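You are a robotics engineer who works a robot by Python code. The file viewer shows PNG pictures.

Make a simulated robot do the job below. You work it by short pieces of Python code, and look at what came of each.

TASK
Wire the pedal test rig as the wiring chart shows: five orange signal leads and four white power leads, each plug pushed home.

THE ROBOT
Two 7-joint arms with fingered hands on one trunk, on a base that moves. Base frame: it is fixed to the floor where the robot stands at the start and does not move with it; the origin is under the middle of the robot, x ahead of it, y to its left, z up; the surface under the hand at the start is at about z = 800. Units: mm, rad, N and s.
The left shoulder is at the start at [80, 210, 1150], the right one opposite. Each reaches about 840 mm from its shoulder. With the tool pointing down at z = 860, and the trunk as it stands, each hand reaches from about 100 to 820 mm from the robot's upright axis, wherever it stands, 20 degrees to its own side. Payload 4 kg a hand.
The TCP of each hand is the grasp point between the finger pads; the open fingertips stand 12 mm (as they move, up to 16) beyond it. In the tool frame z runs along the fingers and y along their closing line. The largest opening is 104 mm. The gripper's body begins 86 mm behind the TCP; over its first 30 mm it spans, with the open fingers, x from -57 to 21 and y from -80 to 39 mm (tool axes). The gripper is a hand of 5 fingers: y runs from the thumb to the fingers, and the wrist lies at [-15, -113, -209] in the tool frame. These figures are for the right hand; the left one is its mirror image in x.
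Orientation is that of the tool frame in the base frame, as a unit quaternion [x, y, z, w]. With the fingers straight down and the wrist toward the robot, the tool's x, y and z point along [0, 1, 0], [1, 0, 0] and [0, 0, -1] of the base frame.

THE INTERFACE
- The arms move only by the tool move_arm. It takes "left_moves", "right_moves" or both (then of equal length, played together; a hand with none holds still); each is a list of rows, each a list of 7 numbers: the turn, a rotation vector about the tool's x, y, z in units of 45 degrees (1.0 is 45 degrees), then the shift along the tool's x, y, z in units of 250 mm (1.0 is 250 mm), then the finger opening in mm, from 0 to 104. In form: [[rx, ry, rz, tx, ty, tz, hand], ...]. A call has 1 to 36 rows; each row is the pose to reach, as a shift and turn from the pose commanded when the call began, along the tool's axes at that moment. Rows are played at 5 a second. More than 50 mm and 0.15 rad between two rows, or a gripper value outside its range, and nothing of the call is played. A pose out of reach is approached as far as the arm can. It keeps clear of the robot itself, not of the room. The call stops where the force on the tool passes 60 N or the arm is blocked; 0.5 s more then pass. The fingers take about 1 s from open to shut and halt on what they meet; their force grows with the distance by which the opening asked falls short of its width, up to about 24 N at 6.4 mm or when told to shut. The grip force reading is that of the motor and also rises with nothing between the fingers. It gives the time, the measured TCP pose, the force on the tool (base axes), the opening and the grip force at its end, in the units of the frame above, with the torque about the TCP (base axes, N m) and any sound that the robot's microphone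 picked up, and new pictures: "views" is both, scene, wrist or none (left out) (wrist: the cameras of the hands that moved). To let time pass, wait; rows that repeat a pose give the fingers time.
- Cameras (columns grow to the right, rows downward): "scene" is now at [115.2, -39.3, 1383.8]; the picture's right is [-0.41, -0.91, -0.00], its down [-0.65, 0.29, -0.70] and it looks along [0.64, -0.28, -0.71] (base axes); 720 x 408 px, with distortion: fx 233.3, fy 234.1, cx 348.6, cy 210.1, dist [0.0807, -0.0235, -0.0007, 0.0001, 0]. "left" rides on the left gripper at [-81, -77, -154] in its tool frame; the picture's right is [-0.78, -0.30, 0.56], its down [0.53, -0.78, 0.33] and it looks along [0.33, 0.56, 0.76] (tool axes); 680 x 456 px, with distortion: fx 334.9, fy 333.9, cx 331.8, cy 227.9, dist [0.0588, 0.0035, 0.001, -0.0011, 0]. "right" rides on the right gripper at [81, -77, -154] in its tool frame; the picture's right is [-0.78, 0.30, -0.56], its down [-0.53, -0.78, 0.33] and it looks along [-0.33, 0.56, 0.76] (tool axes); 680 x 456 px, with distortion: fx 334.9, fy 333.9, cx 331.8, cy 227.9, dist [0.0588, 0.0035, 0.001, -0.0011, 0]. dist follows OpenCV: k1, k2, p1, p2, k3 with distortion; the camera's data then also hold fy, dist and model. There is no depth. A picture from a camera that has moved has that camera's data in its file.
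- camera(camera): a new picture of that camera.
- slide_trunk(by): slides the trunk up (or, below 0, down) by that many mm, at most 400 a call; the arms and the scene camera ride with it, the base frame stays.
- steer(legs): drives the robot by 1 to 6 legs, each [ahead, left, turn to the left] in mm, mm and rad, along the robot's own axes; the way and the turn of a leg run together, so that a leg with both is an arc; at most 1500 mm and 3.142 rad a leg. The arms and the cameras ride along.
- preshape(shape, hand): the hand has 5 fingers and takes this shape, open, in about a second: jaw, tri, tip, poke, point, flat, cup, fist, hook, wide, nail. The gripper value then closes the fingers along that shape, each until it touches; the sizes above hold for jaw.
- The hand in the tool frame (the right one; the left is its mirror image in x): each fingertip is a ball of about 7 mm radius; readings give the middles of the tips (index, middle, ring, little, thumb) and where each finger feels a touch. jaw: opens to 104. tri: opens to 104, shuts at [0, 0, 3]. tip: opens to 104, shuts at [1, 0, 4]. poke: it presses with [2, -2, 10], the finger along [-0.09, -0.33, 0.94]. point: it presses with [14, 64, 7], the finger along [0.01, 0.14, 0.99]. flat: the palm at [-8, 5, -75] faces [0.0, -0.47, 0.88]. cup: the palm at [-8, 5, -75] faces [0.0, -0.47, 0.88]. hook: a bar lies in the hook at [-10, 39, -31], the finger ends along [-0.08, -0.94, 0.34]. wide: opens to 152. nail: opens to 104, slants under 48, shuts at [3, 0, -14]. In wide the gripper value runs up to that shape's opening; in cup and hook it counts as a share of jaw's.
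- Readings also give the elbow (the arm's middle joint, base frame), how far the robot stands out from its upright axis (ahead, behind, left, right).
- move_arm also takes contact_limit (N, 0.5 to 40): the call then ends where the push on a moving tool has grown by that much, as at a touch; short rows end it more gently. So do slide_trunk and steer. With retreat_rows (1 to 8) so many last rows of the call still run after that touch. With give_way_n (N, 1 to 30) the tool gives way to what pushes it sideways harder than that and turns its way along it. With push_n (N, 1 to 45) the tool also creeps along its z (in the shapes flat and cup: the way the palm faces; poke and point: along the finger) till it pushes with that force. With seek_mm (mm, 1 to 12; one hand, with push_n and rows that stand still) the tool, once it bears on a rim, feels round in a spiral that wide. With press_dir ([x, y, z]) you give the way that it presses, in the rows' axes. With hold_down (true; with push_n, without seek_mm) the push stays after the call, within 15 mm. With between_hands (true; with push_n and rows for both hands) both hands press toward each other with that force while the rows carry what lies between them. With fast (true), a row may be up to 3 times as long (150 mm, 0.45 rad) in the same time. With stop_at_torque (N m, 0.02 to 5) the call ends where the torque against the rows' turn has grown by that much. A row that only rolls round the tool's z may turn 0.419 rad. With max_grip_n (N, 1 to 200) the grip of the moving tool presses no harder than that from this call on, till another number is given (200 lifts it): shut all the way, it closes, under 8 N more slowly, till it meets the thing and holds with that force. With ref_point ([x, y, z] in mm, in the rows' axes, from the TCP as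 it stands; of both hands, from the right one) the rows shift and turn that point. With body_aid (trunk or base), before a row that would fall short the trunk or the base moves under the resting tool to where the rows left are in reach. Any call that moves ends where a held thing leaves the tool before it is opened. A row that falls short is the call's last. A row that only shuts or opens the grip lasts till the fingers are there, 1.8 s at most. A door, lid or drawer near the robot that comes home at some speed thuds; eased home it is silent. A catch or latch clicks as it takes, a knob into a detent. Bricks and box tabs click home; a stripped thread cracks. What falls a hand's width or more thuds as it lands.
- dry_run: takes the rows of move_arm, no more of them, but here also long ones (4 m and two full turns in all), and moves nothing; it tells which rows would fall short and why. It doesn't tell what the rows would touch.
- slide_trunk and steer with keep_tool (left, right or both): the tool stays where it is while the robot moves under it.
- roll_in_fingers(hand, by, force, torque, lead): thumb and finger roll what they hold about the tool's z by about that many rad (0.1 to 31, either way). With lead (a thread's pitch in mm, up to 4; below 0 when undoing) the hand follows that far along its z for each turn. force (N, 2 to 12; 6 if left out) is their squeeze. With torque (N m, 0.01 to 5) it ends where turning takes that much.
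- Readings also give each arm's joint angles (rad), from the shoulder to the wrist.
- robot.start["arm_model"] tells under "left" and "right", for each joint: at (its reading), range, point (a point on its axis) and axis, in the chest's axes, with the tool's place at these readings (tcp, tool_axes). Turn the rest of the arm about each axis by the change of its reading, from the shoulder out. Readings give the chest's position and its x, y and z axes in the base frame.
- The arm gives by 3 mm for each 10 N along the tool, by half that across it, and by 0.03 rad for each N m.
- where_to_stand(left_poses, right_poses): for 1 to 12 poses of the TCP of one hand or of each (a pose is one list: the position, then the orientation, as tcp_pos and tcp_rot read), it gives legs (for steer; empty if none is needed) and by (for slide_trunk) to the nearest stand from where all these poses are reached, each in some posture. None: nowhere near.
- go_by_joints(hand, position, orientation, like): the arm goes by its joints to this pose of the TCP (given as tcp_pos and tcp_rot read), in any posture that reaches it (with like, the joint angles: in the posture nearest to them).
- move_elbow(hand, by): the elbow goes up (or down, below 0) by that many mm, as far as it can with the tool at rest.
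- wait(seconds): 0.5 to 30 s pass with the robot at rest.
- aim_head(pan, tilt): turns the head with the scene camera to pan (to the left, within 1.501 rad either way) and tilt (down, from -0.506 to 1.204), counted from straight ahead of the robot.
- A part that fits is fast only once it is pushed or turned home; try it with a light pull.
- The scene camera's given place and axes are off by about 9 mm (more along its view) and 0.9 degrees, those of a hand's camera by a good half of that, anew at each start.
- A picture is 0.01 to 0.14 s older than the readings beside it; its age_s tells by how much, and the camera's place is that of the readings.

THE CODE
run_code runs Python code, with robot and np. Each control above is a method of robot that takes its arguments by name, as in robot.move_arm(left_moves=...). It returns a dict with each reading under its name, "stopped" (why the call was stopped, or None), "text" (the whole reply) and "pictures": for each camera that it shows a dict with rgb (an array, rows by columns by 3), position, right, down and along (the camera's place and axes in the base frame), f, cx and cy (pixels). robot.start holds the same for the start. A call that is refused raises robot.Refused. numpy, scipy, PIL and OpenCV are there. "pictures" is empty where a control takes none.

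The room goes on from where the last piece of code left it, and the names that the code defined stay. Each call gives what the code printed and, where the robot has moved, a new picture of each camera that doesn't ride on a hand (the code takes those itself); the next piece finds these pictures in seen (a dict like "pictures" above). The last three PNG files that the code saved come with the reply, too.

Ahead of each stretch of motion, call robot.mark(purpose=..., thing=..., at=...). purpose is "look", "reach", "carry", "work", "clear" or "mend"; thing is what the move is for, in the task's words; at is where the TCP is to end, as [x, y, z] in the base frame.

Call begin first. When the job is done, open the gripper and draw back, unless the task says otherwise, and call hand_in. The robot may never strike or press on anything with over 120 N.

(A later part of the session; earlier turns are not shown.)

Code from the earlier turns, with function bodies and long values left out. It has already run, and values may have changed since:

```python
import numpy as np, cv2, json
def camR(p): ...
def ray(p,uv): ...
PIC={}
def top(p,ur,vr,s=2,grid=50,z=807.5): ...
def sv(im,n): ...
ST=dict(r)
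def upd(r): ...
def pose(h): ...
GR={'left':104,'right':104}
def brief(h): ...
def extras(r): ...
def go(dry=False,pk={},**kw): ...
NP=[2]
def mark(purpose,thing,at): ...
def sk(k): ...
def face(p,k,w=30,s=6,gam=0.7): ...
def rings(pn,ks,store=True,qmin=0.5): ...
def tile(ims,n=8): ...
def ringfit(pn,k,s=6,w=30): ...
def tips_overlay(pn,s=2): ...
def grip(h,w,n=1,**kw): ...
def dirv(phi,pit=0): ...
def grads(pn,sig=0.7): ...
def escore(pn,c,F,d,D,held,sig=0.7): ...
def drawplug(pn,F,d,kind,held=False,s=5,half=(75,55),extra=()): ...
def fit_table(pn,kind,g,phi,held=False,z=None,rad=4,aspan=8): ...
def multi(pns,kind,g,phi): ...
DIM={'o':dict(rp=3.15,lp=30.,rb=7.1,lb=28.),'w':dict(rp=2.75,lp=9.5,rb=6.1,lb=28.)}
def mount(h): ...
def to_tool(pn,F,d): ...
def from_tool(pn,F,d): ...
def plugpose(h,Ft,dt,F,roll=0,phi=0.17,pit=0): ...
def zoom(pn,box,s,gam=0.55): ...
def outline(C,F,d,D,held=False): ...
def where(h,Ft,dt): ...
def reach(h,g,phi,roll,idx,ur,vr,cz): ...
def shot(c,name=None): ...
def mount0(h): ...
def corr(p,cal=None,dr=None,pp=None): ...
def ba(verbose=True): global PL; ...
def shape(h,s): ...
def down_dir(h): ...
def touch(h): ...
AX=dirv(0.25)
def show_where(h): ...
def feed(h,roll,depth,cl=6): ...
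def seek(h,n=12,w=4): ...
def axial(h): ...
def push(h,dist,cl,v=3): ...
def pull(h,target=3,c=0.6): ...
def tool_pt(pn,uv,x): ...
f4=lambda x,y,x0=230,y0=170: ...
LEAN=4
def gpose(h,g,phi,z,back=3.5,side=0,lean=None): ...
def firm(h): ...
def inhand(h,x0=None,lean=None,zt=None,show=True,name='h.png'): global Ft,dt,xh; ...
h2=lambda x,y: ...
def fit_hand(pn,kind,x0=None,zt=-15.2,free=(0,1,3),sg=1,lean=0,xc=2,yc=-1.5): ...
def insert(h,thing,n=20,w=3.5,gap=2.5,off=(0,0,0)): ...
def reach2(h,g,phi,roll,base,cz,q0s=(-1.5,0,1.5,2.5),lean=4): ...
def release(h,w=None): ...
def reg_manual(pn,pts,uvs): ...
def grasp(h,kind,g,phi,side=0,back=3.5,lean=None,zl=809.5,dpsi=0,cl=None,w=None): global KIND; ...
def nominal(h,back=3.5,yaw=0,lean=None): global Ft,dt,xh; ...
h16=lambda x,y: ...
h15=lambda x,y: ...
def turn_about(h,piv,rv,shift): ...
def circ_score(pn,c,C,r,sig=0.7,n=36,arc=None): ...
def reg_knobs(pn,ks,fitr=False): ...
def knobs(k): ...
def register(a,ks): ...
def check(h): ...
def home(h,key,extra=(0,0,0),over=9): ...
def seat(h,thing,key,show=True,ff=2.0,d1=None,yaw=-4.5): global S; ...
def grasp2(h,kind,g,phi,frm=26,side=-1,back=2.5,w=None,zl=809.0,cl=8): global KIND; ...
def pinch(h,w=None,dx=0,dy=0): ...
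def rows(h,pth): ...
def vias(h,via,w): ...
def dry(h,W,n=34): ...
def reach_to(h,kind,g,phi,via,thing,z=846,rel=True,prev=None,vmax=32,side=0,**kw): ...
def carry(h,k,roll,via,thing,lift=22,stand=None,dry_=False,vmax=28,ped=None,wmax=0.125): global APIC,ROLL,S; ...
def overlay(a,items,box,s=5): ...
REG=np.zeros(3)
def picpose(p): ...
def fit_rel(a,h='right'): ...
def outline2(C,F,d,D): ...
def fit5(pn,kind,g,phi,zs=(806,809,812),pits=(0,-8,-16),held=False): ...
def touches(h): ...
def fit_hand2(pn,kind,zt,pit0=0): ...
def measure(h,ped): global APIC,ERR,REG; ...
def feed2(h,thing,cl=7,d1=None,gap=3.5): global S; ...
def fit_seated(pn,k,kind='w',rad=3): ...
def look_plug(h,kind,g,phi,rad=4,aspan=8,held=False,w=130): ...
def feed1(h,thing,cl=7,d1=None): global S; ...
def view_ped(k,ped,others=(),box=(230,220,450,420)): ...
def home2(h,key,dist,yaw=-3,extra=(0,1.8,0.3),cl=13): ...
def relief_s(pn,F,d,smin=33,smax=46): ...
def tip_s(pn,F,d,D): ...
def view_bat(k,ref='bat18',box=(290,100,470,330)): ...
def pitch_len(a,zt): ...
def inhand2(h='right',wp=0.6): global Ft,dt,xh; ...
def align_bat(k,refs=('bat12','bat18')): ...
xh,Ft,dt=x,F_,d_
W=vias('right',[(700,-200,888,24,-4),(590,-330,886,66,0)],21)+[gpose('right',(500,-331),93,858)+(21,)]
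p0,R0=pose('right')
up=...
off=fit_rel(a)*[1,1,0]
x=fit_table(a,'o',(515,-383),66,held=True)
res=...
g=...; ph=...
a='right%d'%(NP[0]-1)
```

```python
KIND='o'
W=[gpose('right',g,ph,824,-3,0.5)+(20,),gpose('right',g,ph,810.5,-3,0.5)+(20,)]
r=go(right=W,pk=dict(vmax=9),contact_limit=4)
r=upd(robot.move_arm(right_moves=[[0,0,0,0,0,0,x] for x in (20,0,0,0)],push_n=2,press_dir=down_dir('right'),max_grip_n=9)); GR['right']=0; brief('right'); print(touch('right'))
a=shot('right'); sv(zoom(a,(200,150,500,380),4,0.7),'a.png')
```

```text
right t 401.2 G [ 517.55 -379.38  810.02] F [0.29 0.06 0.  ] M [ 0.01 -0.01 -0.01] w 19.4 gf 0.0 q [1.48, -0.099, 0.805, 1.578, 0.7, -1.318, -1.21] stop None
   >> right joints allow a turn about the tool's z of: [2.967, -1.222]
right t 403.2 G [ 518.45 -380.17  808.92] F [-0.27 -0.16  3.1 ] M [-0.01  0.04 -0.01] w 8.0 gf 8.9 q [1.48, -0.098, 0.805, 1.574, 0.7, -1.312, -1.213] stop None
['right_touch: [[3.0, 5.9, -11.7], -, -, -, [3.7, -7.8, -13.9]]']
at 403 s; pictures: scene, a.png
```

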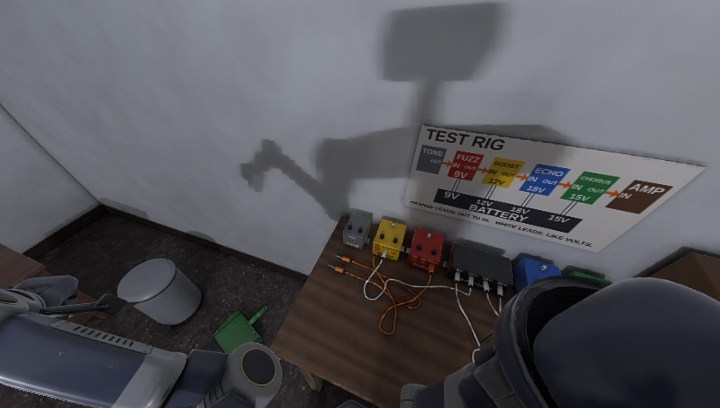

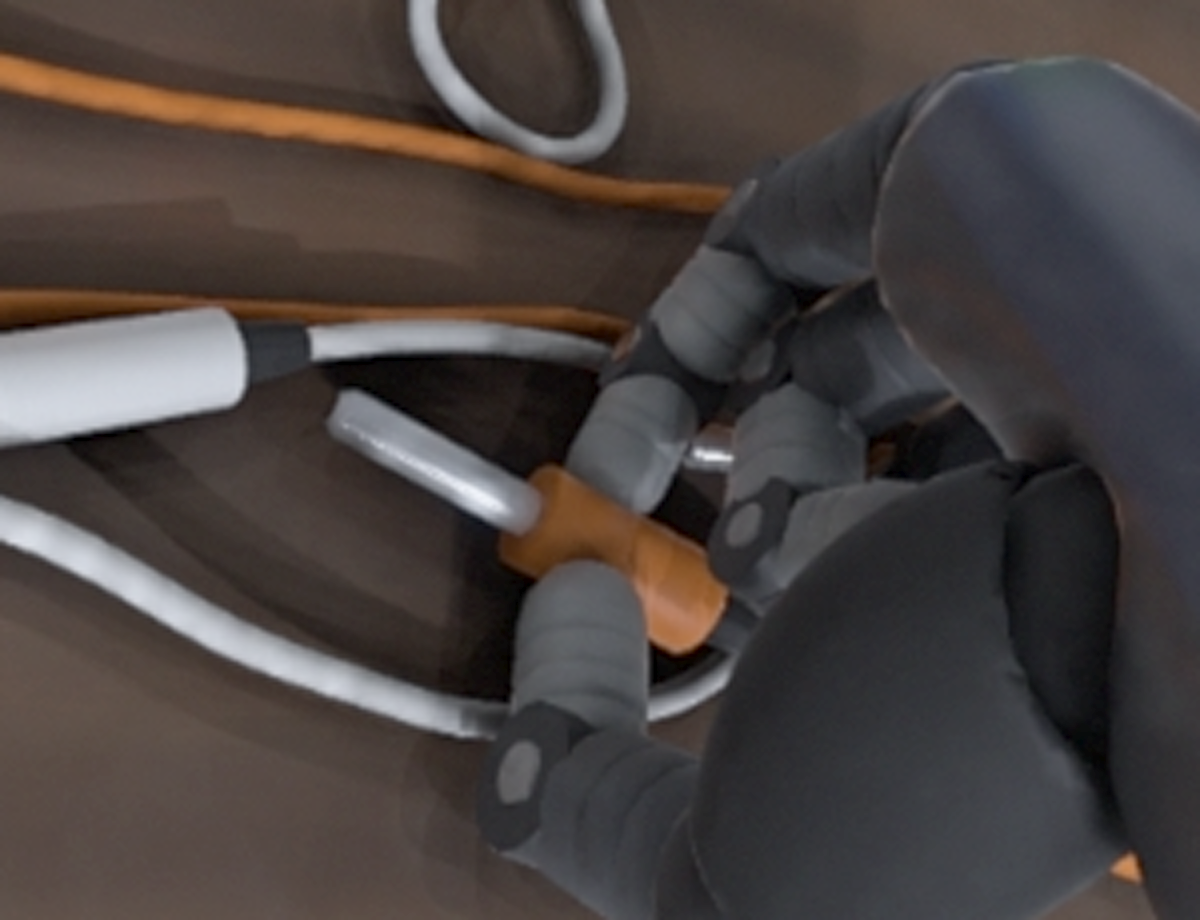

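```python
mark("mend","orange signal lead (Echo OUT to Chorus IN), first plug",gpose('right',(458,-385),75,806)[0])
p0,R0=pose('right')
W=[(p0+[-3,0,14],R0,0),gpose('right',(485,-383),72,826,0)+(0,),gpose('right',(459,-384),75,816,0)+(0,),gpose('right',(458,-384),75,809.3,0)+(0,)]
r=go(right=W,pk=dict(vmax=14))
grip('right',22)
g,ph=look_plug('right','o',np.array([458,-384])-dirv(75)[:2]*3,75,held=True)
```

```text
right t 405.2 G [ 459.24 -385.17  809.52] F [0.87 0.7  2.3 ] M [-0.    0.01  0.  ] w 8.1 gf 9.1 q [1.599, 0.023, 0.997, 1.504, 0.625, -1.571, -1.543] stop None
   >> right_touch: [[3.4, 4.3, -11.8], -, -, -, [2.7, -7.6, -14.0]] | right joints allow a turn about the tool's z of: [4.712, -0.873]
right t 406.7 G [ 459.75 -385.52  808.43] F [-0.57  0.29  0.1 ] M [ 0.04 -0.    0.01] w 21.9 gf 0.0 q [1.599, 0.023, 0.997, 1.504, 0.625, -1.569, -1.543] stop None
   >> left_mean force: [-0.1, -0.07, -0.18] | right_mean force: [0.2, 0.3, 0.74] | right joints allow a turn about the tool's z of: [4.712, -0.873]
   tips [[2.7, 19.0, -13.0], [3.3, -18.9, -14.7]]
right143 plug [ 459.15 -388.29  806.8 ] phi 77.8 score 0.57 off [-1.13  0.5  -0.  ]
at 407 s; pictures: scene, a.png
```

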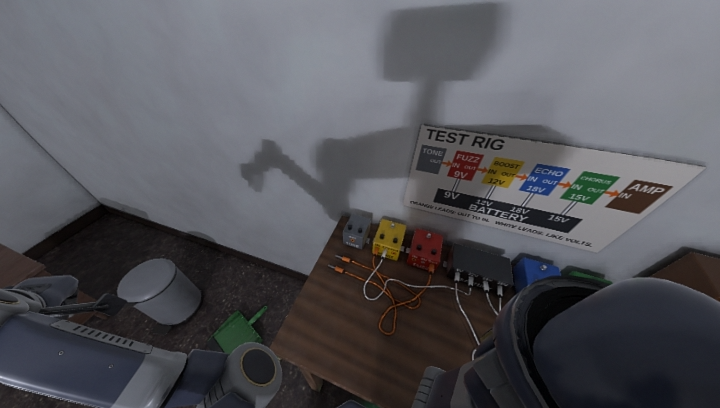

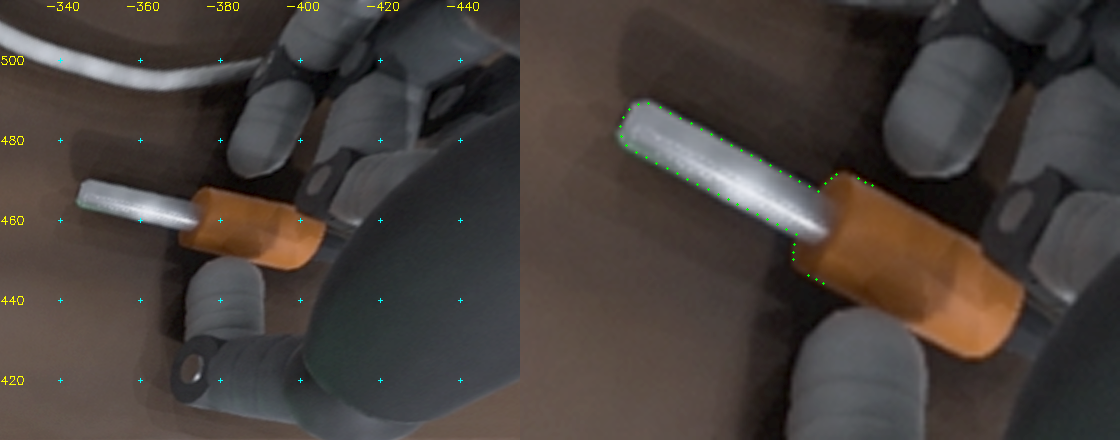

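```python
r=upd(robot.move_arm(right_moves=[[0,0,0,dx/250,0,0,22] for dx in (-2.7,-5.4)])); 
ok=pinch('right',22)
if ok: firm('right')
a,im=inhand2(); sv(im,'h.png')
via=[(520,-395,878,55,-3),(640,-440,888,22,-14),(730,-475,866,4,-22)]
carry('right','cho_in',-24,via,"x",dry_=True,stand=44)
```

```text
right t 409.1 G [ 457.47 -388.76  805.83] F [ 0.65 -0.17  1.6 ] M [ 0.01  0.   -0.02] w 11.5 gf 8.0 q [1.614, 0.051, 1.007, 1.482, 0.6, -1.578, -1.566] stop None
    ['right_touch: [[3.8, 7.5, -13.3], -, -, -, [3.8, -7.5, -16.3]]'] [[3.4, 11.2, -15.9], [3.0, -13.5, -15.1]]
right t 410.0 G [ 457.58 -388.32  805.83] F [ 0.83 -0.54  3.2 ] M [ 0.02 -0.05  0.01] w 8.6 gf 24.1 q [1.613, 0.051, 1.007, 1.48, 0.6, -1.578, -1.567] stop None
    ['right_touch: [[4.0, 7.1, -13.9], -, -, -, [2.3, -8.5, -15.6]]'] [[3.5, 10.4, -15.5], [1.6, -12.3, -15.7]]
right144 free [16.1  0.1 -5.9 -1.5] pl None used [15.9   0.27  0.12 -5.12  0.44] zt -15.1 score 0.57 tip yaw -4.8 y at pinch 0.2, touch -0.7
16 rows to play
15 rows: every row is in reach
right fingertips at the last pose, as now bent (base frame): [[676.0, -647.0, 847.0], [668.0, -614.0, 879.0], [653.0, -604.0, 882.0], [642.0, -599.0, 886.0], [680.0, -627.0, 838.0]]
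at 410 s; pictures: scene, h.png
```

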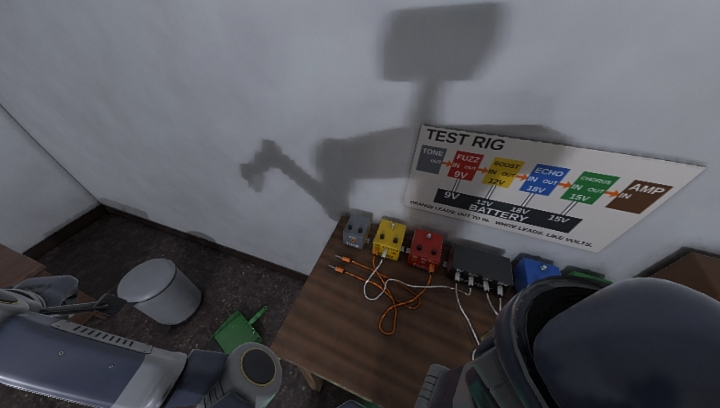

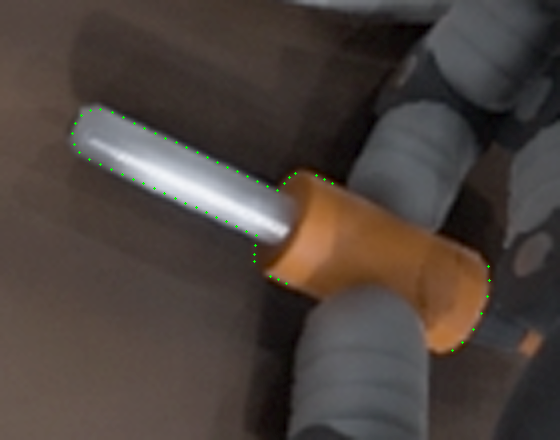

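```python
Rm,tm=mount('right')
def ray_tool(pn,px):
    c=corr(PIC[pn]); d=ray(c,np.array(px,float)); d=np.array(d).reshape(-1,3)[-1]; return Rm@(camR(c)@d)
for nm,px,xs in (('tip',(716,512),(3,)),('DIP',(740,462),(2,4,6)),('PIP',(793,400),(4,7,10)),('MCP',(895,385),(8,11,14)),('t tip',(684,632),(3,)),('t IP',(660,716),(0,3,6,9)),('t MCP',(790,765),(-5,0,5,10))):
    d=ray_tool('right141',np.array(px)/2); 
    print(nm,[np.round(tm+d*(x-tm[0])/d[0],1).tolist() for x in xs],'mm/px(2x)',[round(float((x-tm[0])/d[0]*(Rm.T@d)[2]/335/2),3) for x in xs])
print(PIC['right141']['st']['right_fingertips'])
im=zoom('right141',(280,140,520,430),4,0.6); sv(im,'a.png')
print([k for k,p in PIC.items() if p['cam']=='left'])
```

```text
tip [[3.0, 18.2, -14.3]] mm/px(2x) [0.282]
DIP [[2.0, 35.8, -17.2], [4.0, 33.1, -20.5], [6.0, 30.4, -23.7]] mm/px(2x) [0.293, 0.287, 0.28]
PIP [[4.0, 48.2, -37.8], [7.0, 43.6, -42.0], [10.0, 39.1, -46.3]] mm/px(2x) [0.279, 0.269, 0.259]
MCP [[8.0, 28.1, -78.1], [11.0, 24.1, -81.0], [14.0, 20.1, -84.0]] mm/px(2x) [0.215, 0.207, 0.198]
t tip [[3.0, -18.6, -16.8]] mm/px(2x) [0.249]
t IP [[0.0, -37.9, -12.5], [3.0, -39.3, -17.5], [6.0, -40.7, -22.4], [9.0, -42.1, -27.4]] mm/px(2x) [0.239, 0.231, 0.223, 0.214]
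t MCP [[-5.0, -46.0, -53.6], [0.0, -47.7, -59.2], [5.0, -49.5, -64.7], [10.0, -51.2, -70.3]] mm/px(2x) [0.188, 0.178, 0.168, 0.158]
[[2.7, 19.0, -13.6], [-8.8, -3.8, -48.0], [-24.5, -6.6, -56.5], [-35.8, -8.4, -61.6], [2.9, -18.1, -14.6]]
['left0', 'left1', 'left3']
at 410 s; pictures: a.png
```

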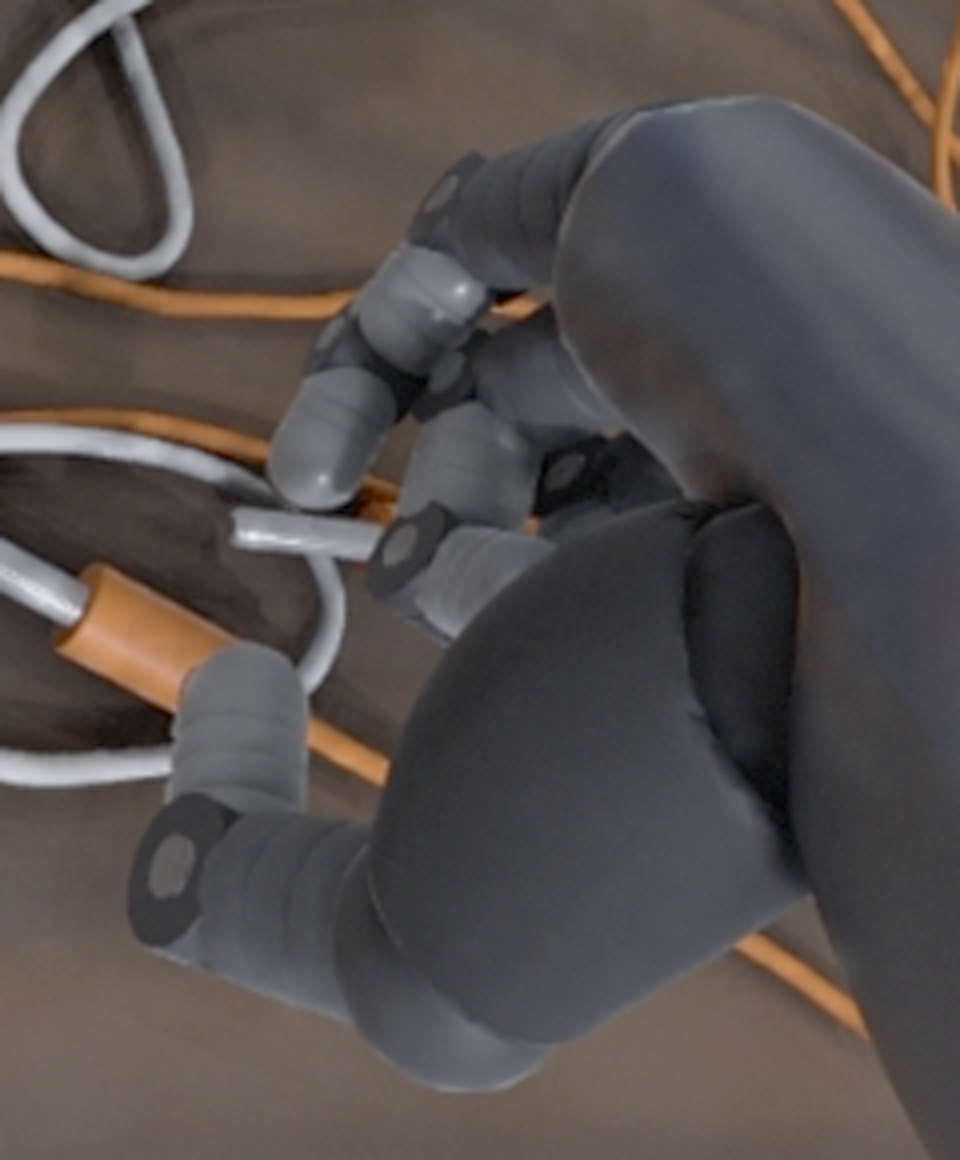

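```python
ok=carry('right','cho_in',-24,via,"orange signal lead, plug for Chorus IN",ped=['cho_v'],stand=42)
if ok:
    a=APIC; F,dd=from_tool(a,Ft,dt)
    for k,kk in (('cho_v','w'),('cho_out','o')):
        x,s,e2,los=fit_seated(a,k,kk); print(k,x,s,e2,'REG on e2 %.2f'%(REG@e2))
    sv(overlay(a,[(sk('cho_v')+REG,AX,'w',(0,255,0)),(sk('cho_out')+REG,AX,'o',(0,255,0)),(sk('cho_in')+REG-AX*42,AX,'o',(0,255,255))],(220,110,440,330),5),'a.png')
```

```text
17 rows to play
15 rows: every row is in reach
right fingertips at the last pose, as now bent (base frame): [[676.0, -647.0, 847.0], [668.0, -614.0, 879.0], [653.0, -604.0, 882.0], [642.0, -599.0, 886.0], [680.0, -627.0, 838.0]]
right t 414.2 G [ 747.14 -480.88  840.16] F [0.01 0.41 0.2 ] M [ 0.03  0.03 -0.01] w 7.6 gf 24.1 q [1.208, 0.314, 0.175, 1.077, -1.136, -0.967, 1.569] stop None
   >> right_touch: [[2.7, 5.3, -13.9], -, -, -, [3.0, -8.7, -16.4]] | right joints allow a turn about the tool's z of: [1.745, -0.698]
right145 free [16.1 -0.1  1.4 13.2] pl None used [15.98  1.21  2.59 -0.71  9.24] zt -15.4 score 0.30 tip yaw -4.5 y at pinch -0.1, touch -1.7
   F-S [-41.94  -4.95  -2.58] yaw -7.4 pitch -6.1
   reg [-0.57  2.55  0.45] score 0.21 2 knobs
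   camera-reading [0.04 0.76 0.48] ERR [-0.62  1.79 -0.03]
cho_v [-0.37  1.31] 0.42694554479396407 [-0.    0.57 -0.82] REG on e2 1.08
cho_out [-0.47  0.27] 0.37767202852642734 [-0.    0.5  -0.87] REG on e2 0.89
at 414 s; pictures: scene, r.png, a.png
```

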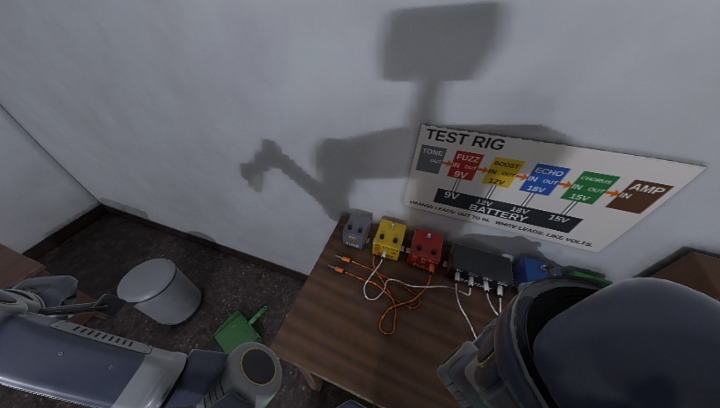

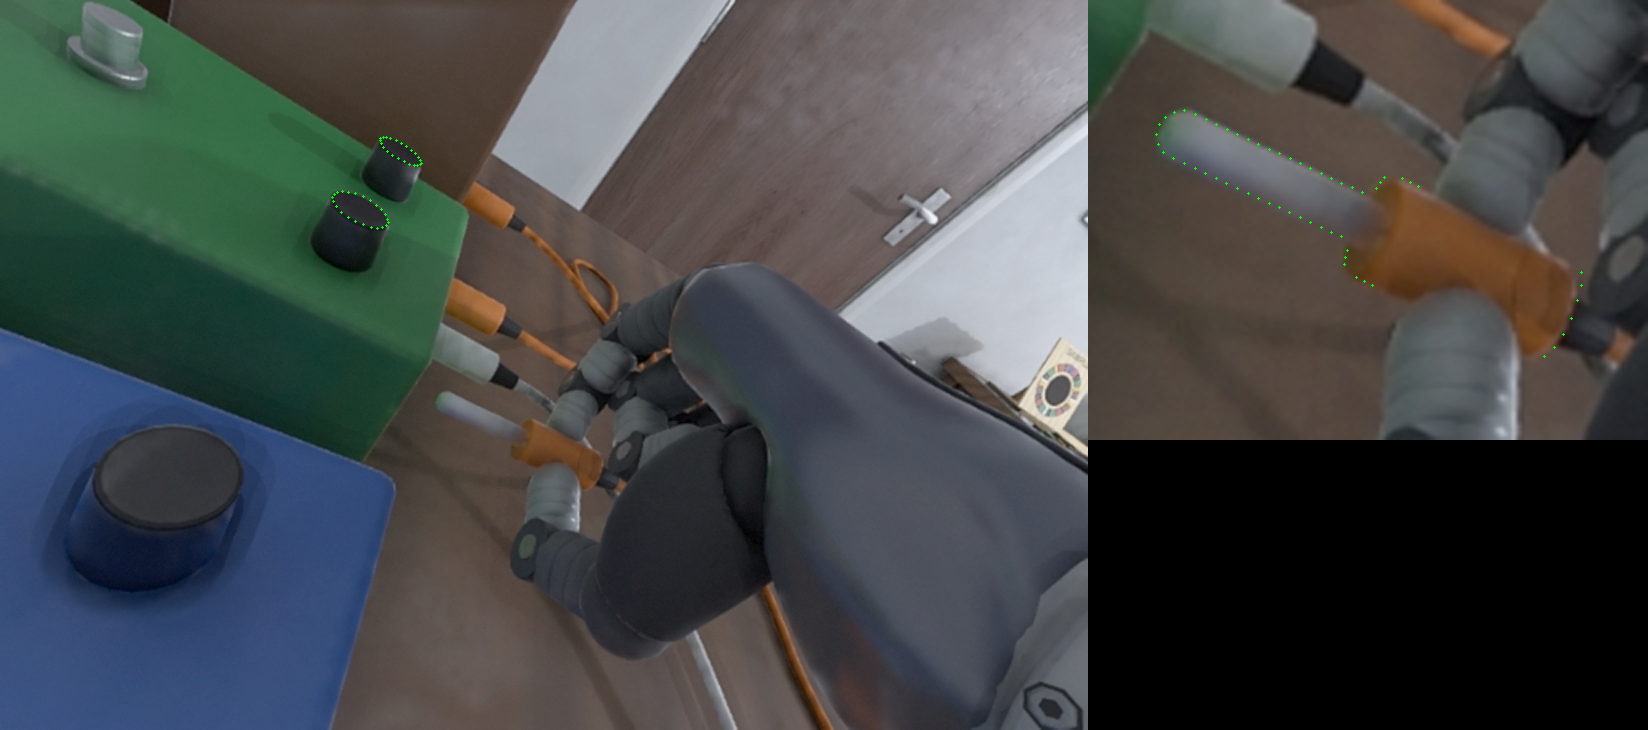

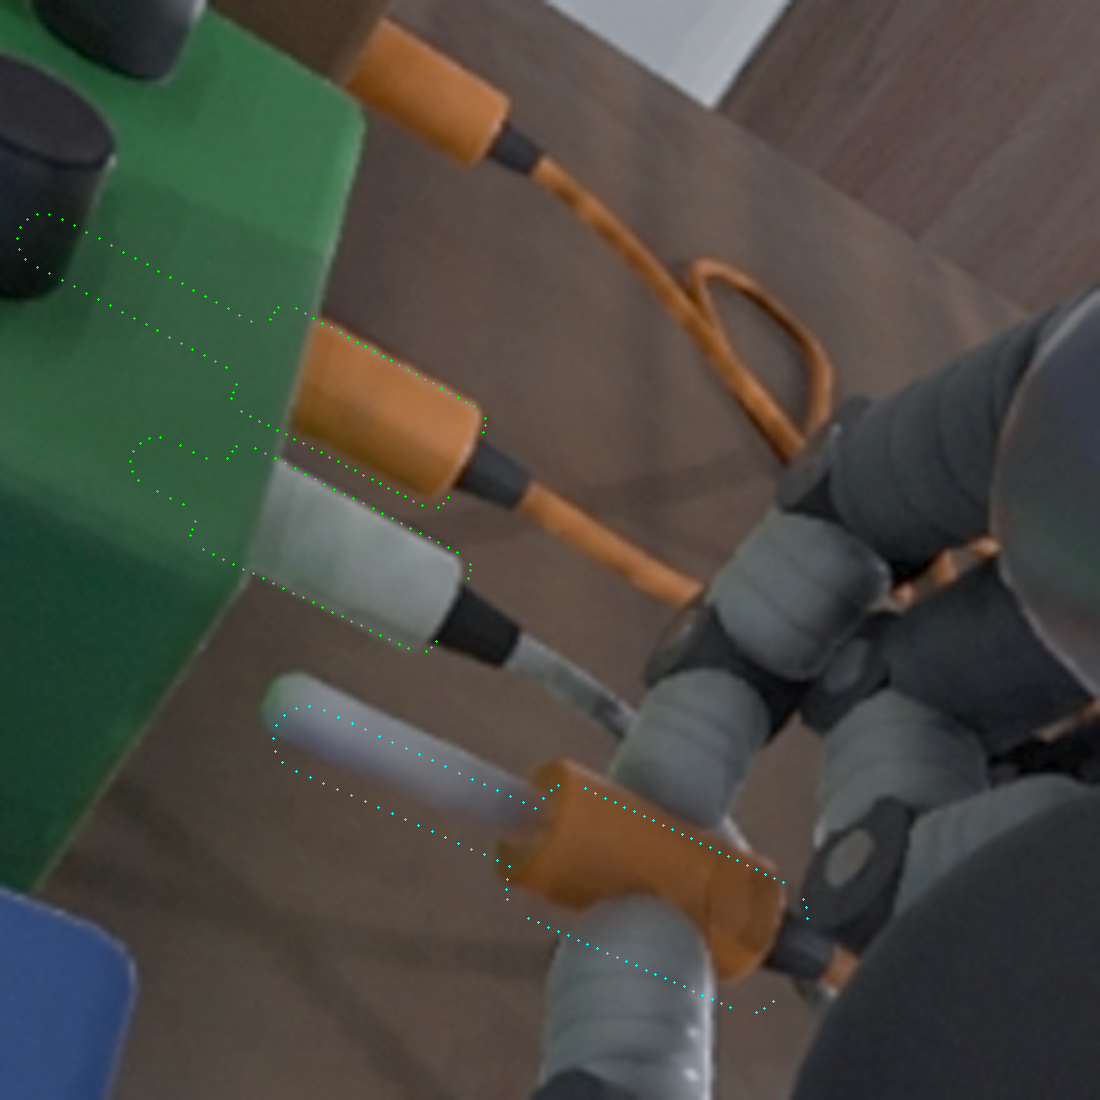

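```python
tl=[]
for n,zt in [('right83',-15.2),('right90',-15.0),('right144',-15.1),('right84',-14.3),('right91',-14.9),('right145',-15.4)]:
    x,F_,d_,s,im=fit_hand(n,'o',None,zt=zt,lean=LEAN,xc=2,yc=-1.5); F,d=from_tool(n,F_,d_)
    a1=relief_s(n,F,d); a2=tip_s(n,F,d,DIM['o']); print(n,np.round(x,1),'s %.2f'%s,'relief %.1f (%.1f) tip %.1f (%.1f) total %.1f'%(*a1,*a2,a1[0]+a2[0]))
    tl.append(zoom(n,(265,235,405,325),4,0.6))
sv(np.vstack([np.hstack(tl[i:i+3]) for i in (0,3)]),'a.png')
```

```text
right83 [18.3  0.1  0.  -1.8  0. ] s 0.58 relief 38.5 (7.9) tip 29.5 (11.8) total 68.0
right90 [17.9 -1.   0.  -6.5  0. ] s 0.54 relief 38.9 (9.0) tip 29.8 (10.7) total 68.7
right144 [15.9  0.2  0.  -5.2  0. ] s 0.57 relief 38.8 (10.5) tip 30.0 (8.7) total 68.8
right84 [18.8 -0.3  0.  -1.1  0. ] s 0.43 relief 38.6 (7.7) tip 29.7 (4.7) total 68.3
right91 [18.3 -1.6  0.  -6.6  0. ] s 0.40 relief 38.9 (11.6) tip 30.1 (7.2) total 69.0
right145 [16.6 -0.2  0.  -5.   0. ] s 0.29 relief 38.5 (9.4) tip 30.0 (4.1) total 68.5
at 414 s; pictures: a.png
```

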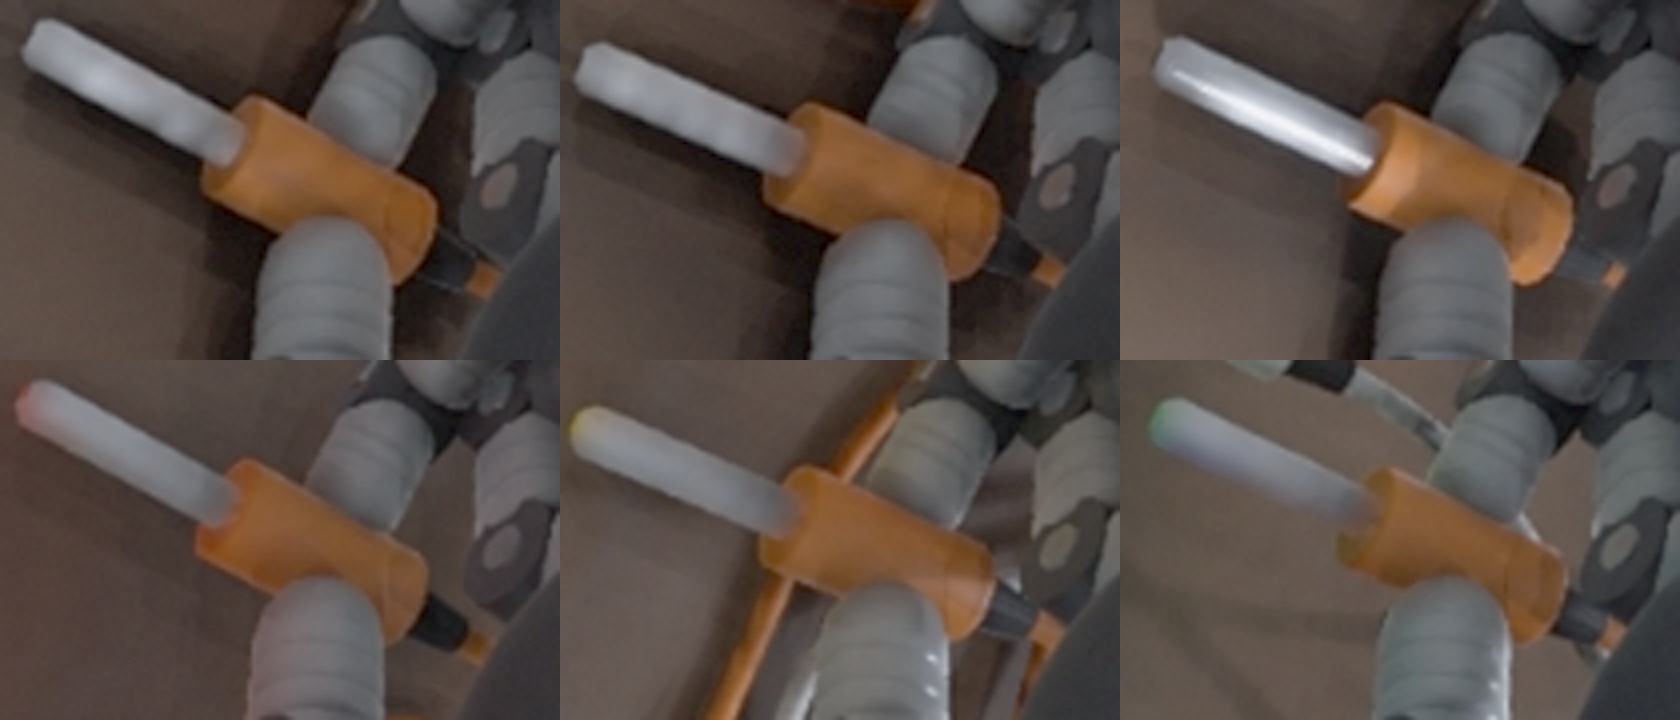

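```python
def inhand2(h='right',pn=None):
    global Ft,dt,xh
    a=pn or shot(h); t=touches(h); zt=t[:,2].mean() if len(t)==2 else -13.5
    z0=-13.4 if KIND=='w' else -14.2
    zt=0.6*zt+0.4*z0-0.6
    x,F_,d_,s,im=fit_hand(a,KIND,None,zt=zt,lean=LEAN,xc=2,yc=-1.5); F,d=from_tool(a,F_,d_)
    L1=relief_s(a,F,d)[0]; L2=tip_s(a,F,d,DIM[KIND])[0]
    pl=np.degrees(((L1+L2)/(47.35 if KIND=='w' else 68.5)-1)/0.43); pit=0 if abs(pl)<1.2 else 0.8*pl
    xh,Ft,dt,s,im=fit_hand(a,KIND,[x[0],x[1],x[0]*np.sin(np.radians(pit)),x[3],pit],zt=zt,lean=LEAN,xc=2,yc=-1.5)
    tp=np.array(ST[h+'_fingertips'])[[0,4]]
    print(a,'in hand',xh,'L %.1f+%.1f pl %.1f'%(L1,L2,pl),'zt %.1f score %.2f'%(zt,s),'tip yaw %.1f'%np.degrees(-np.arctan2(tp[0,0]-tp[1,0],tp[0,1]-tp[1,1])),'y at pinch %.1f, touch %.1f'%(-1.5+xh[1]-xh[0]*np.tan(np.radians(xh[3])),t[:,1].mean()))
    return a,im
inhand2(pn=APIC); show_where('right')
ERR=np.array([-0.5,1.8,0.3])
depth,r=feed1('right',"orange signal lead, plug into Chorus IN",cl=8)
view_ped('cho_in',['cho_v'],['cho_v','cho_out'],box=(220,130,440,350))
```

```text
right145 in hand [16.56 -0.22  0.   -5.03  0.  ] L 38.5+30.0 pl 0.0 zt -15.4 score 0.29 tip yaw -4.5 y at pinch -0.3, touch -1.7
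   F-S [-41.26  -2.64  -0.77] yaw 0.3 pitch 0.6
right t 416.6 G [ 770.96 -476.16  842.63] F [-5.91 -0.56 -0.8 ] M [ 0.03 -0.09  0.01] w 7.4 gf 23.2 q [1.178, 0.386, 0.161, 0.988, -1.161, -1.011, 1.607] stop None
   >> right_touch: [[2.7, 6.3, -14.3], -, -, -, [2.4, -7.5, -15.1]] | right joints allow a turn about the tool's z of: [1.222, -0.698]
   F-S [-16.92   0.18   1.23] yaw -0.1 pitch -0.1
   depth 12.2
   reg [-0.57  2.16 -0.21] score 0.20 2 knobs
   F-S by picture [-17.38   0.67   0.76]
at 417 s; pictures: scene, a.png
```

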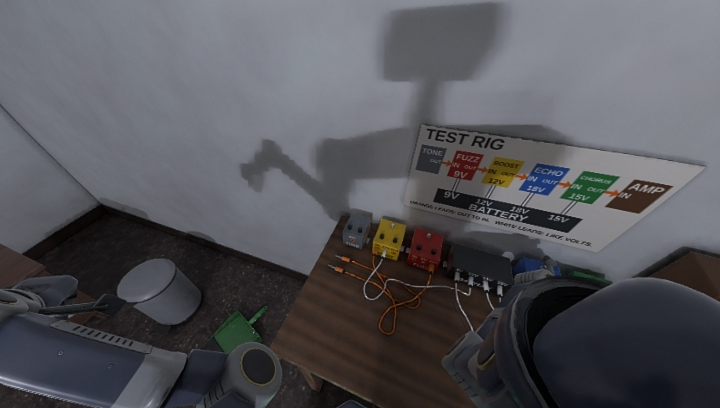

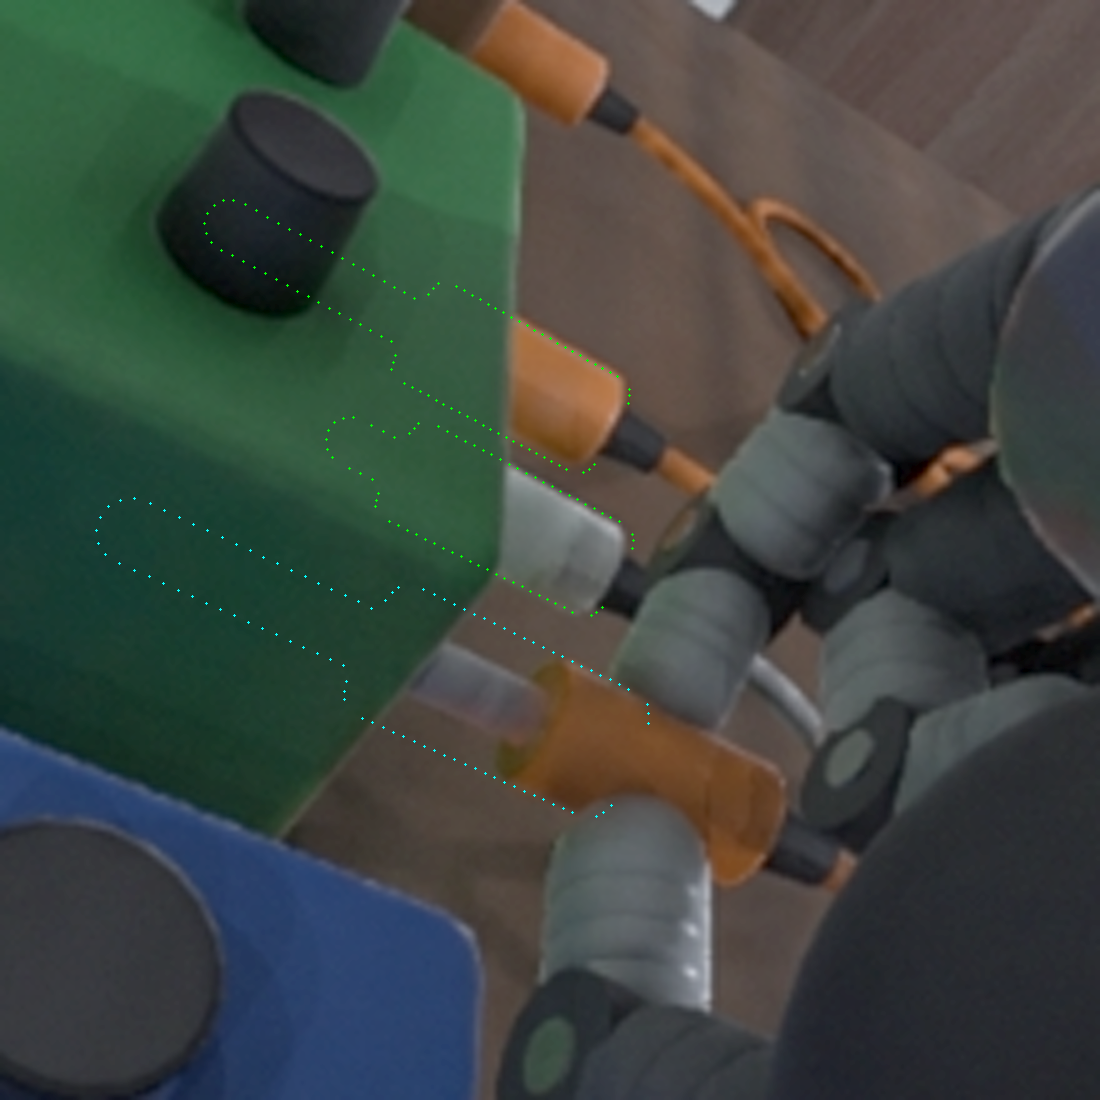

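```python
sn=home2('right','cho_in',24.5,yaw=-3,extra=(0,1.2,-0.4),cl=17)
view_ped('cho_in',['cho_v'],['cho_v','cho_out'],box=(220,130,440,350))
```

```text
right t 418.7 G [ 789.66 -475.98  840.87] F [-14.02  -2.83   0.7 ] M [ 0.02 -0.19  0.11] w 7.4 gf 23.5 q [1.159, 0.497, 0.159, 0.834, -1.197, -1.08, 1.689] stop None
   >> right_touch: [[2.8, 7.6, -13.1], -, -, -, [1.4, -6.8, -15.1]] | right joints allow a turn about the tool's z of: [0.873, -0.873] | heard: snap
   F-S [ 1.72 -0.63 -0.6 ] yaw -3.6 pitch -0.3
SNAP
right t 419.8 G [ 788.59 -474.2   841.75] F [ 2.25 -5.65 -0.6 ] M [0.07 0.07 0.09] w 7.5 gf 23.5 q [1.161, 0.469, 0.161, 0.881, -1.187, -1.07, 1.669] stop None
   >> right_touch: [[1.8, 6.2, -13.5], -, -, -, [3.9, -6.1, -15.2]] | right joints allow a turn about the tool's z of: [0.873, -0.873]
   F-S [0.67 1.35 0.28] yaw -2.9 pitch -0.3
   pull 2.2 N
   reg [-1.07  1.55 -1.  ] score 0.21 2 knobs
   F-S by picture [0.94 0.87 1.  ]
at 420 s; pictures: scene, a.png
```

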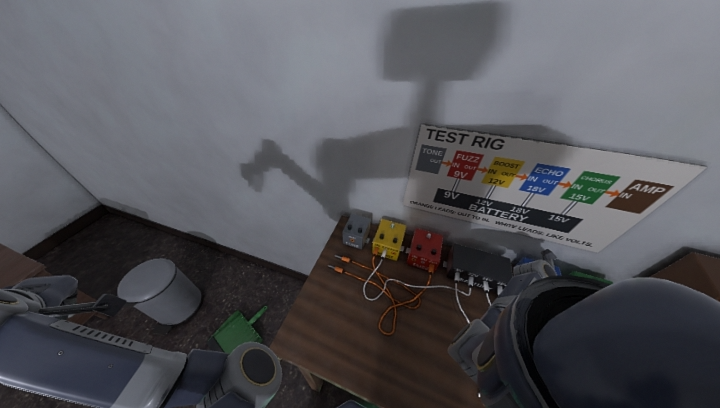

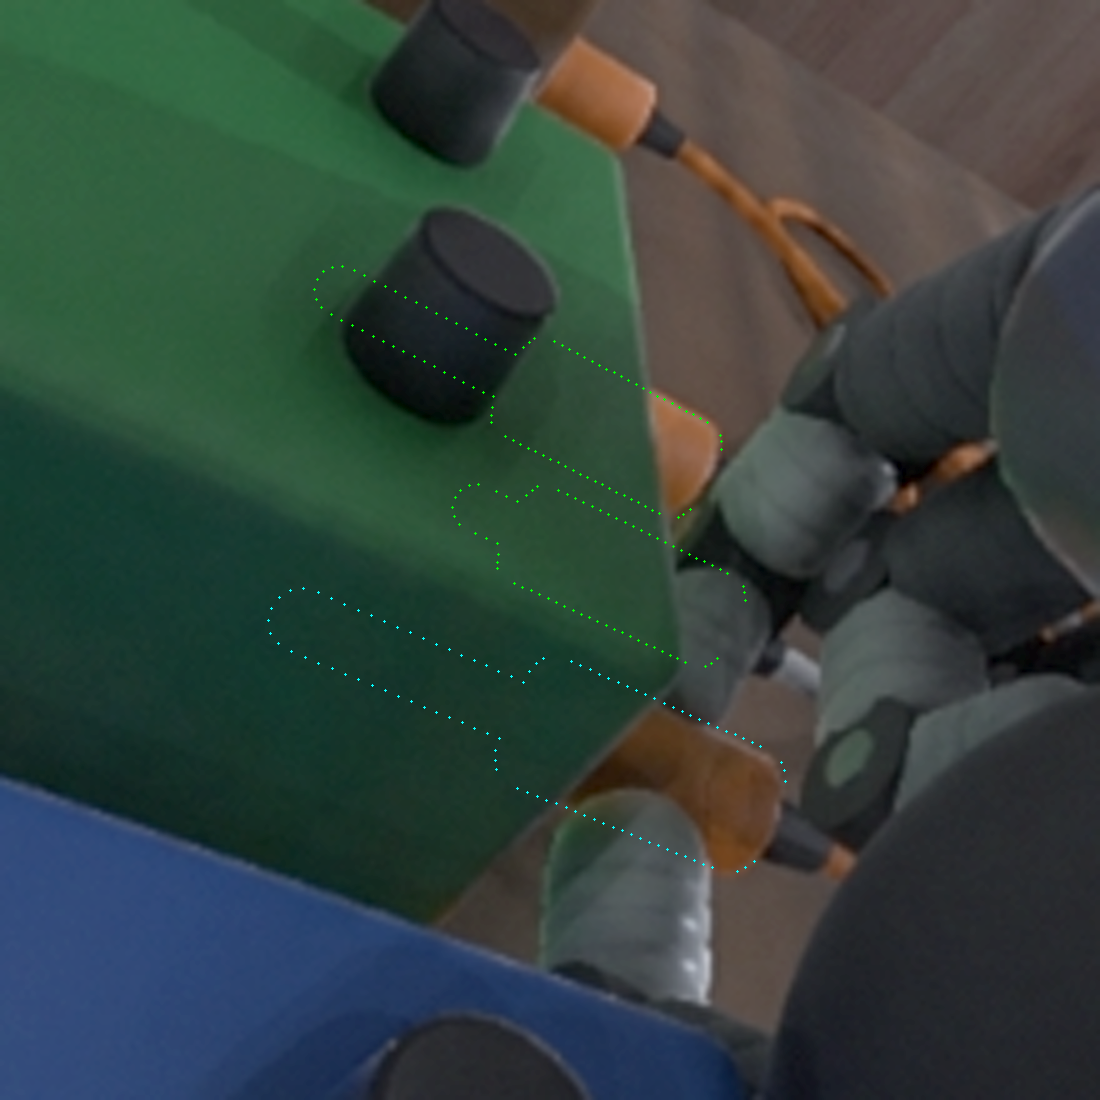

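```python
res=reach_to('right','o',(539,-441),92,[(700,-450,890,25,-12),(600,-445,880,68,0)],"orange signal lead (Echo OUT to Chorus IN), second plug",z=848,prev="plug in Chorus IN",vmax=32,rad=8,aspan=16,w=160)
if res: g,ph=res
a='right%d'%(NP[0]-1); sv(zoom(a,(0,0,680,456),2,0.7),'b.png')
```

```text
17 rows: every row is in reach
right fingertips at the last pose, as now bent (base frame): [[443.0, -548.0, 805.0], [427.0, -560.0, 848.0], [423.0, -577.0, 855.0], [419.0, -588.0, 858.0], [421.0, -545.0, 806.0]]
right t 422.6 G [ 788.55 -474.4   841.94] F [-0.36  0.23  0.8 ] M [ 0.    0.   -0.01] w 19.8 gf 0.0 q [1.162, 0.476, 0.161, 0.871, -1.189, -1.072, 1.672] stop None
   >> left_mean force: [-0.12, 0.09, -0.07] | right_mean force: [0.09, -0.35, 0.2] | right joints allow a turn about the tool's z of: [0.873, -0.873]
   tips [[2.8, 18.7, -13.3], [2.2, -17.7, -14.7]]
right t 426.4 G [ 538.14 -443.7   846.61] F [-0.31  0.03  0.1 ] M [ 0.   -0.02 -0.01] w 22.4 gf 0.0 q [1.693, 0.415, 0.883, 1.306, 0.312, -1.761, -1.702] stop None
   >> right joints allow a turn about the tool's z of: [4.538, -1.396]
right148 plug [ 540.54 -438.8   806.8 ] phi 94.3 score 0.61 off [-2.1  -1.42  0.  ]
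at 426 s; pictures: scene, a.png, b.png
```

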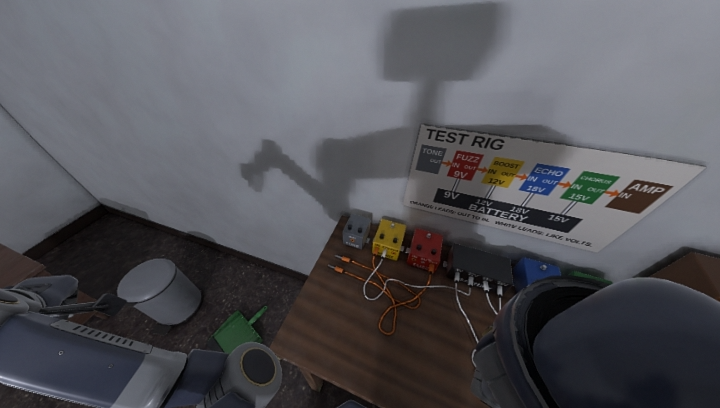

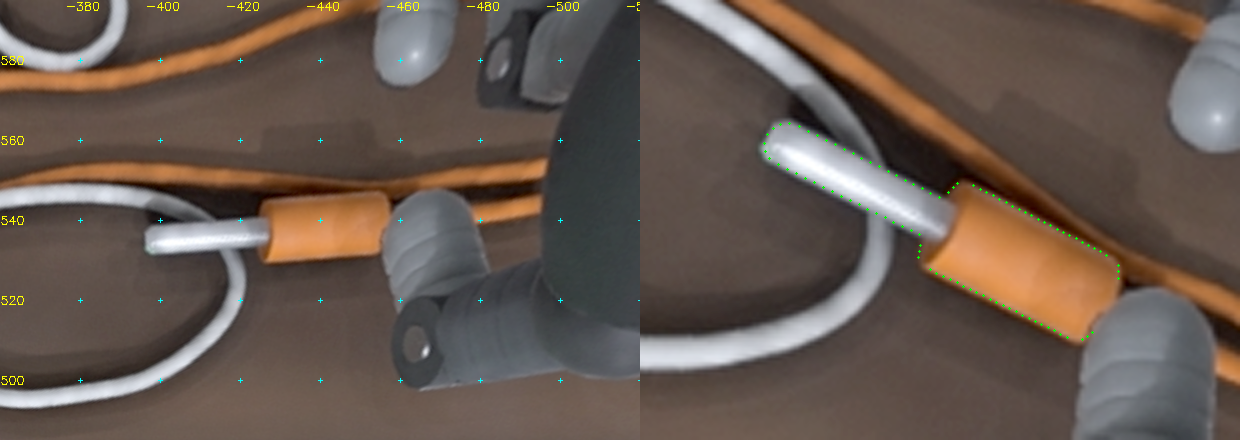

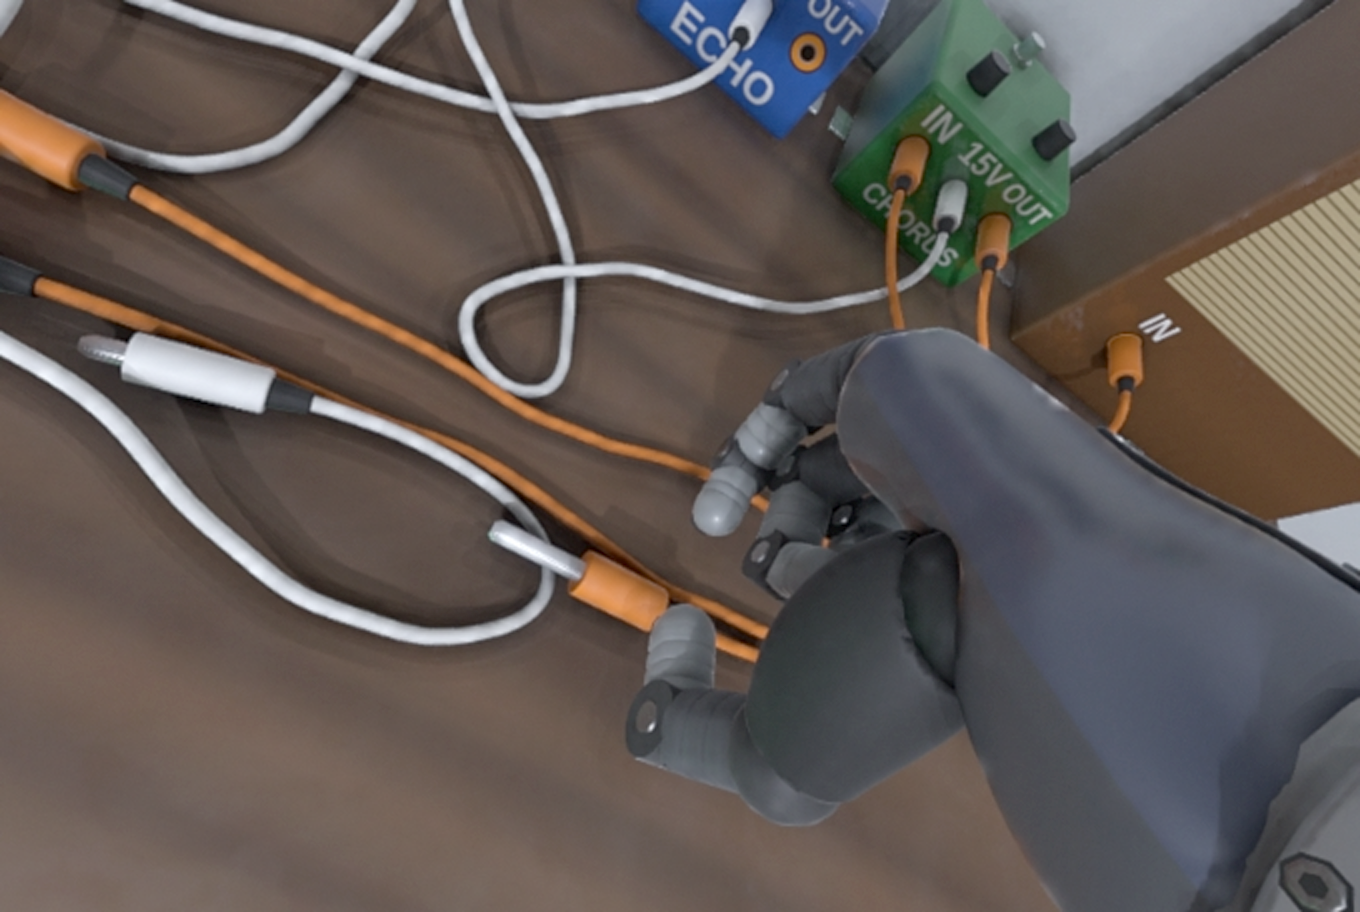

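```python
ok=grasp('right','o',g,ph,side=2.2,back=2.5,cl=8,w=25)
print(ok)
a,im=inhand2(); sv(zoom(a,(220,170,460,370),4,0.7),'h.png')
```

```text
right t 428.6 G [ 543.01 -440.59  809.92] F [ 0.17  0.65 -1.  ] M [0.02 0.02 0.02] w 24.0 gf 0.0 q [1.689, 0.415, 0.911, 1.185, 0.293, -1.67, -1.78] stop None
   >> right joints allow a turn about the tool's z of: [4.363, -1.571]
right t 431.3 G [ 540.22 -441.47  809.41] F [-1.67 -1.28  5.2 ] M [ 0.01 -0.02 -0.01] w 4.5 gf 8.1 q [1.693, 0.415, 0.911, 1.182, 0.293, -1.667, -1.784] stop None
    ['right_touch: [[6.7, 4.9, -11.4], -, -, -, [3.7, -8.7, -14.0]]'] [[4.8, 8.6, -10.8], [3.6, -14.1, -15.1]]
False
right149 in hand [18.71 -2.83 -0.66 -7.17 -2.02] L 38.1+29.1 pl -2.5 zt -13.9 score 0.53 tip yaw -3.0 y at pinch -2.0, touch -1.9
at 431 s; pictures: scene, h.png
```

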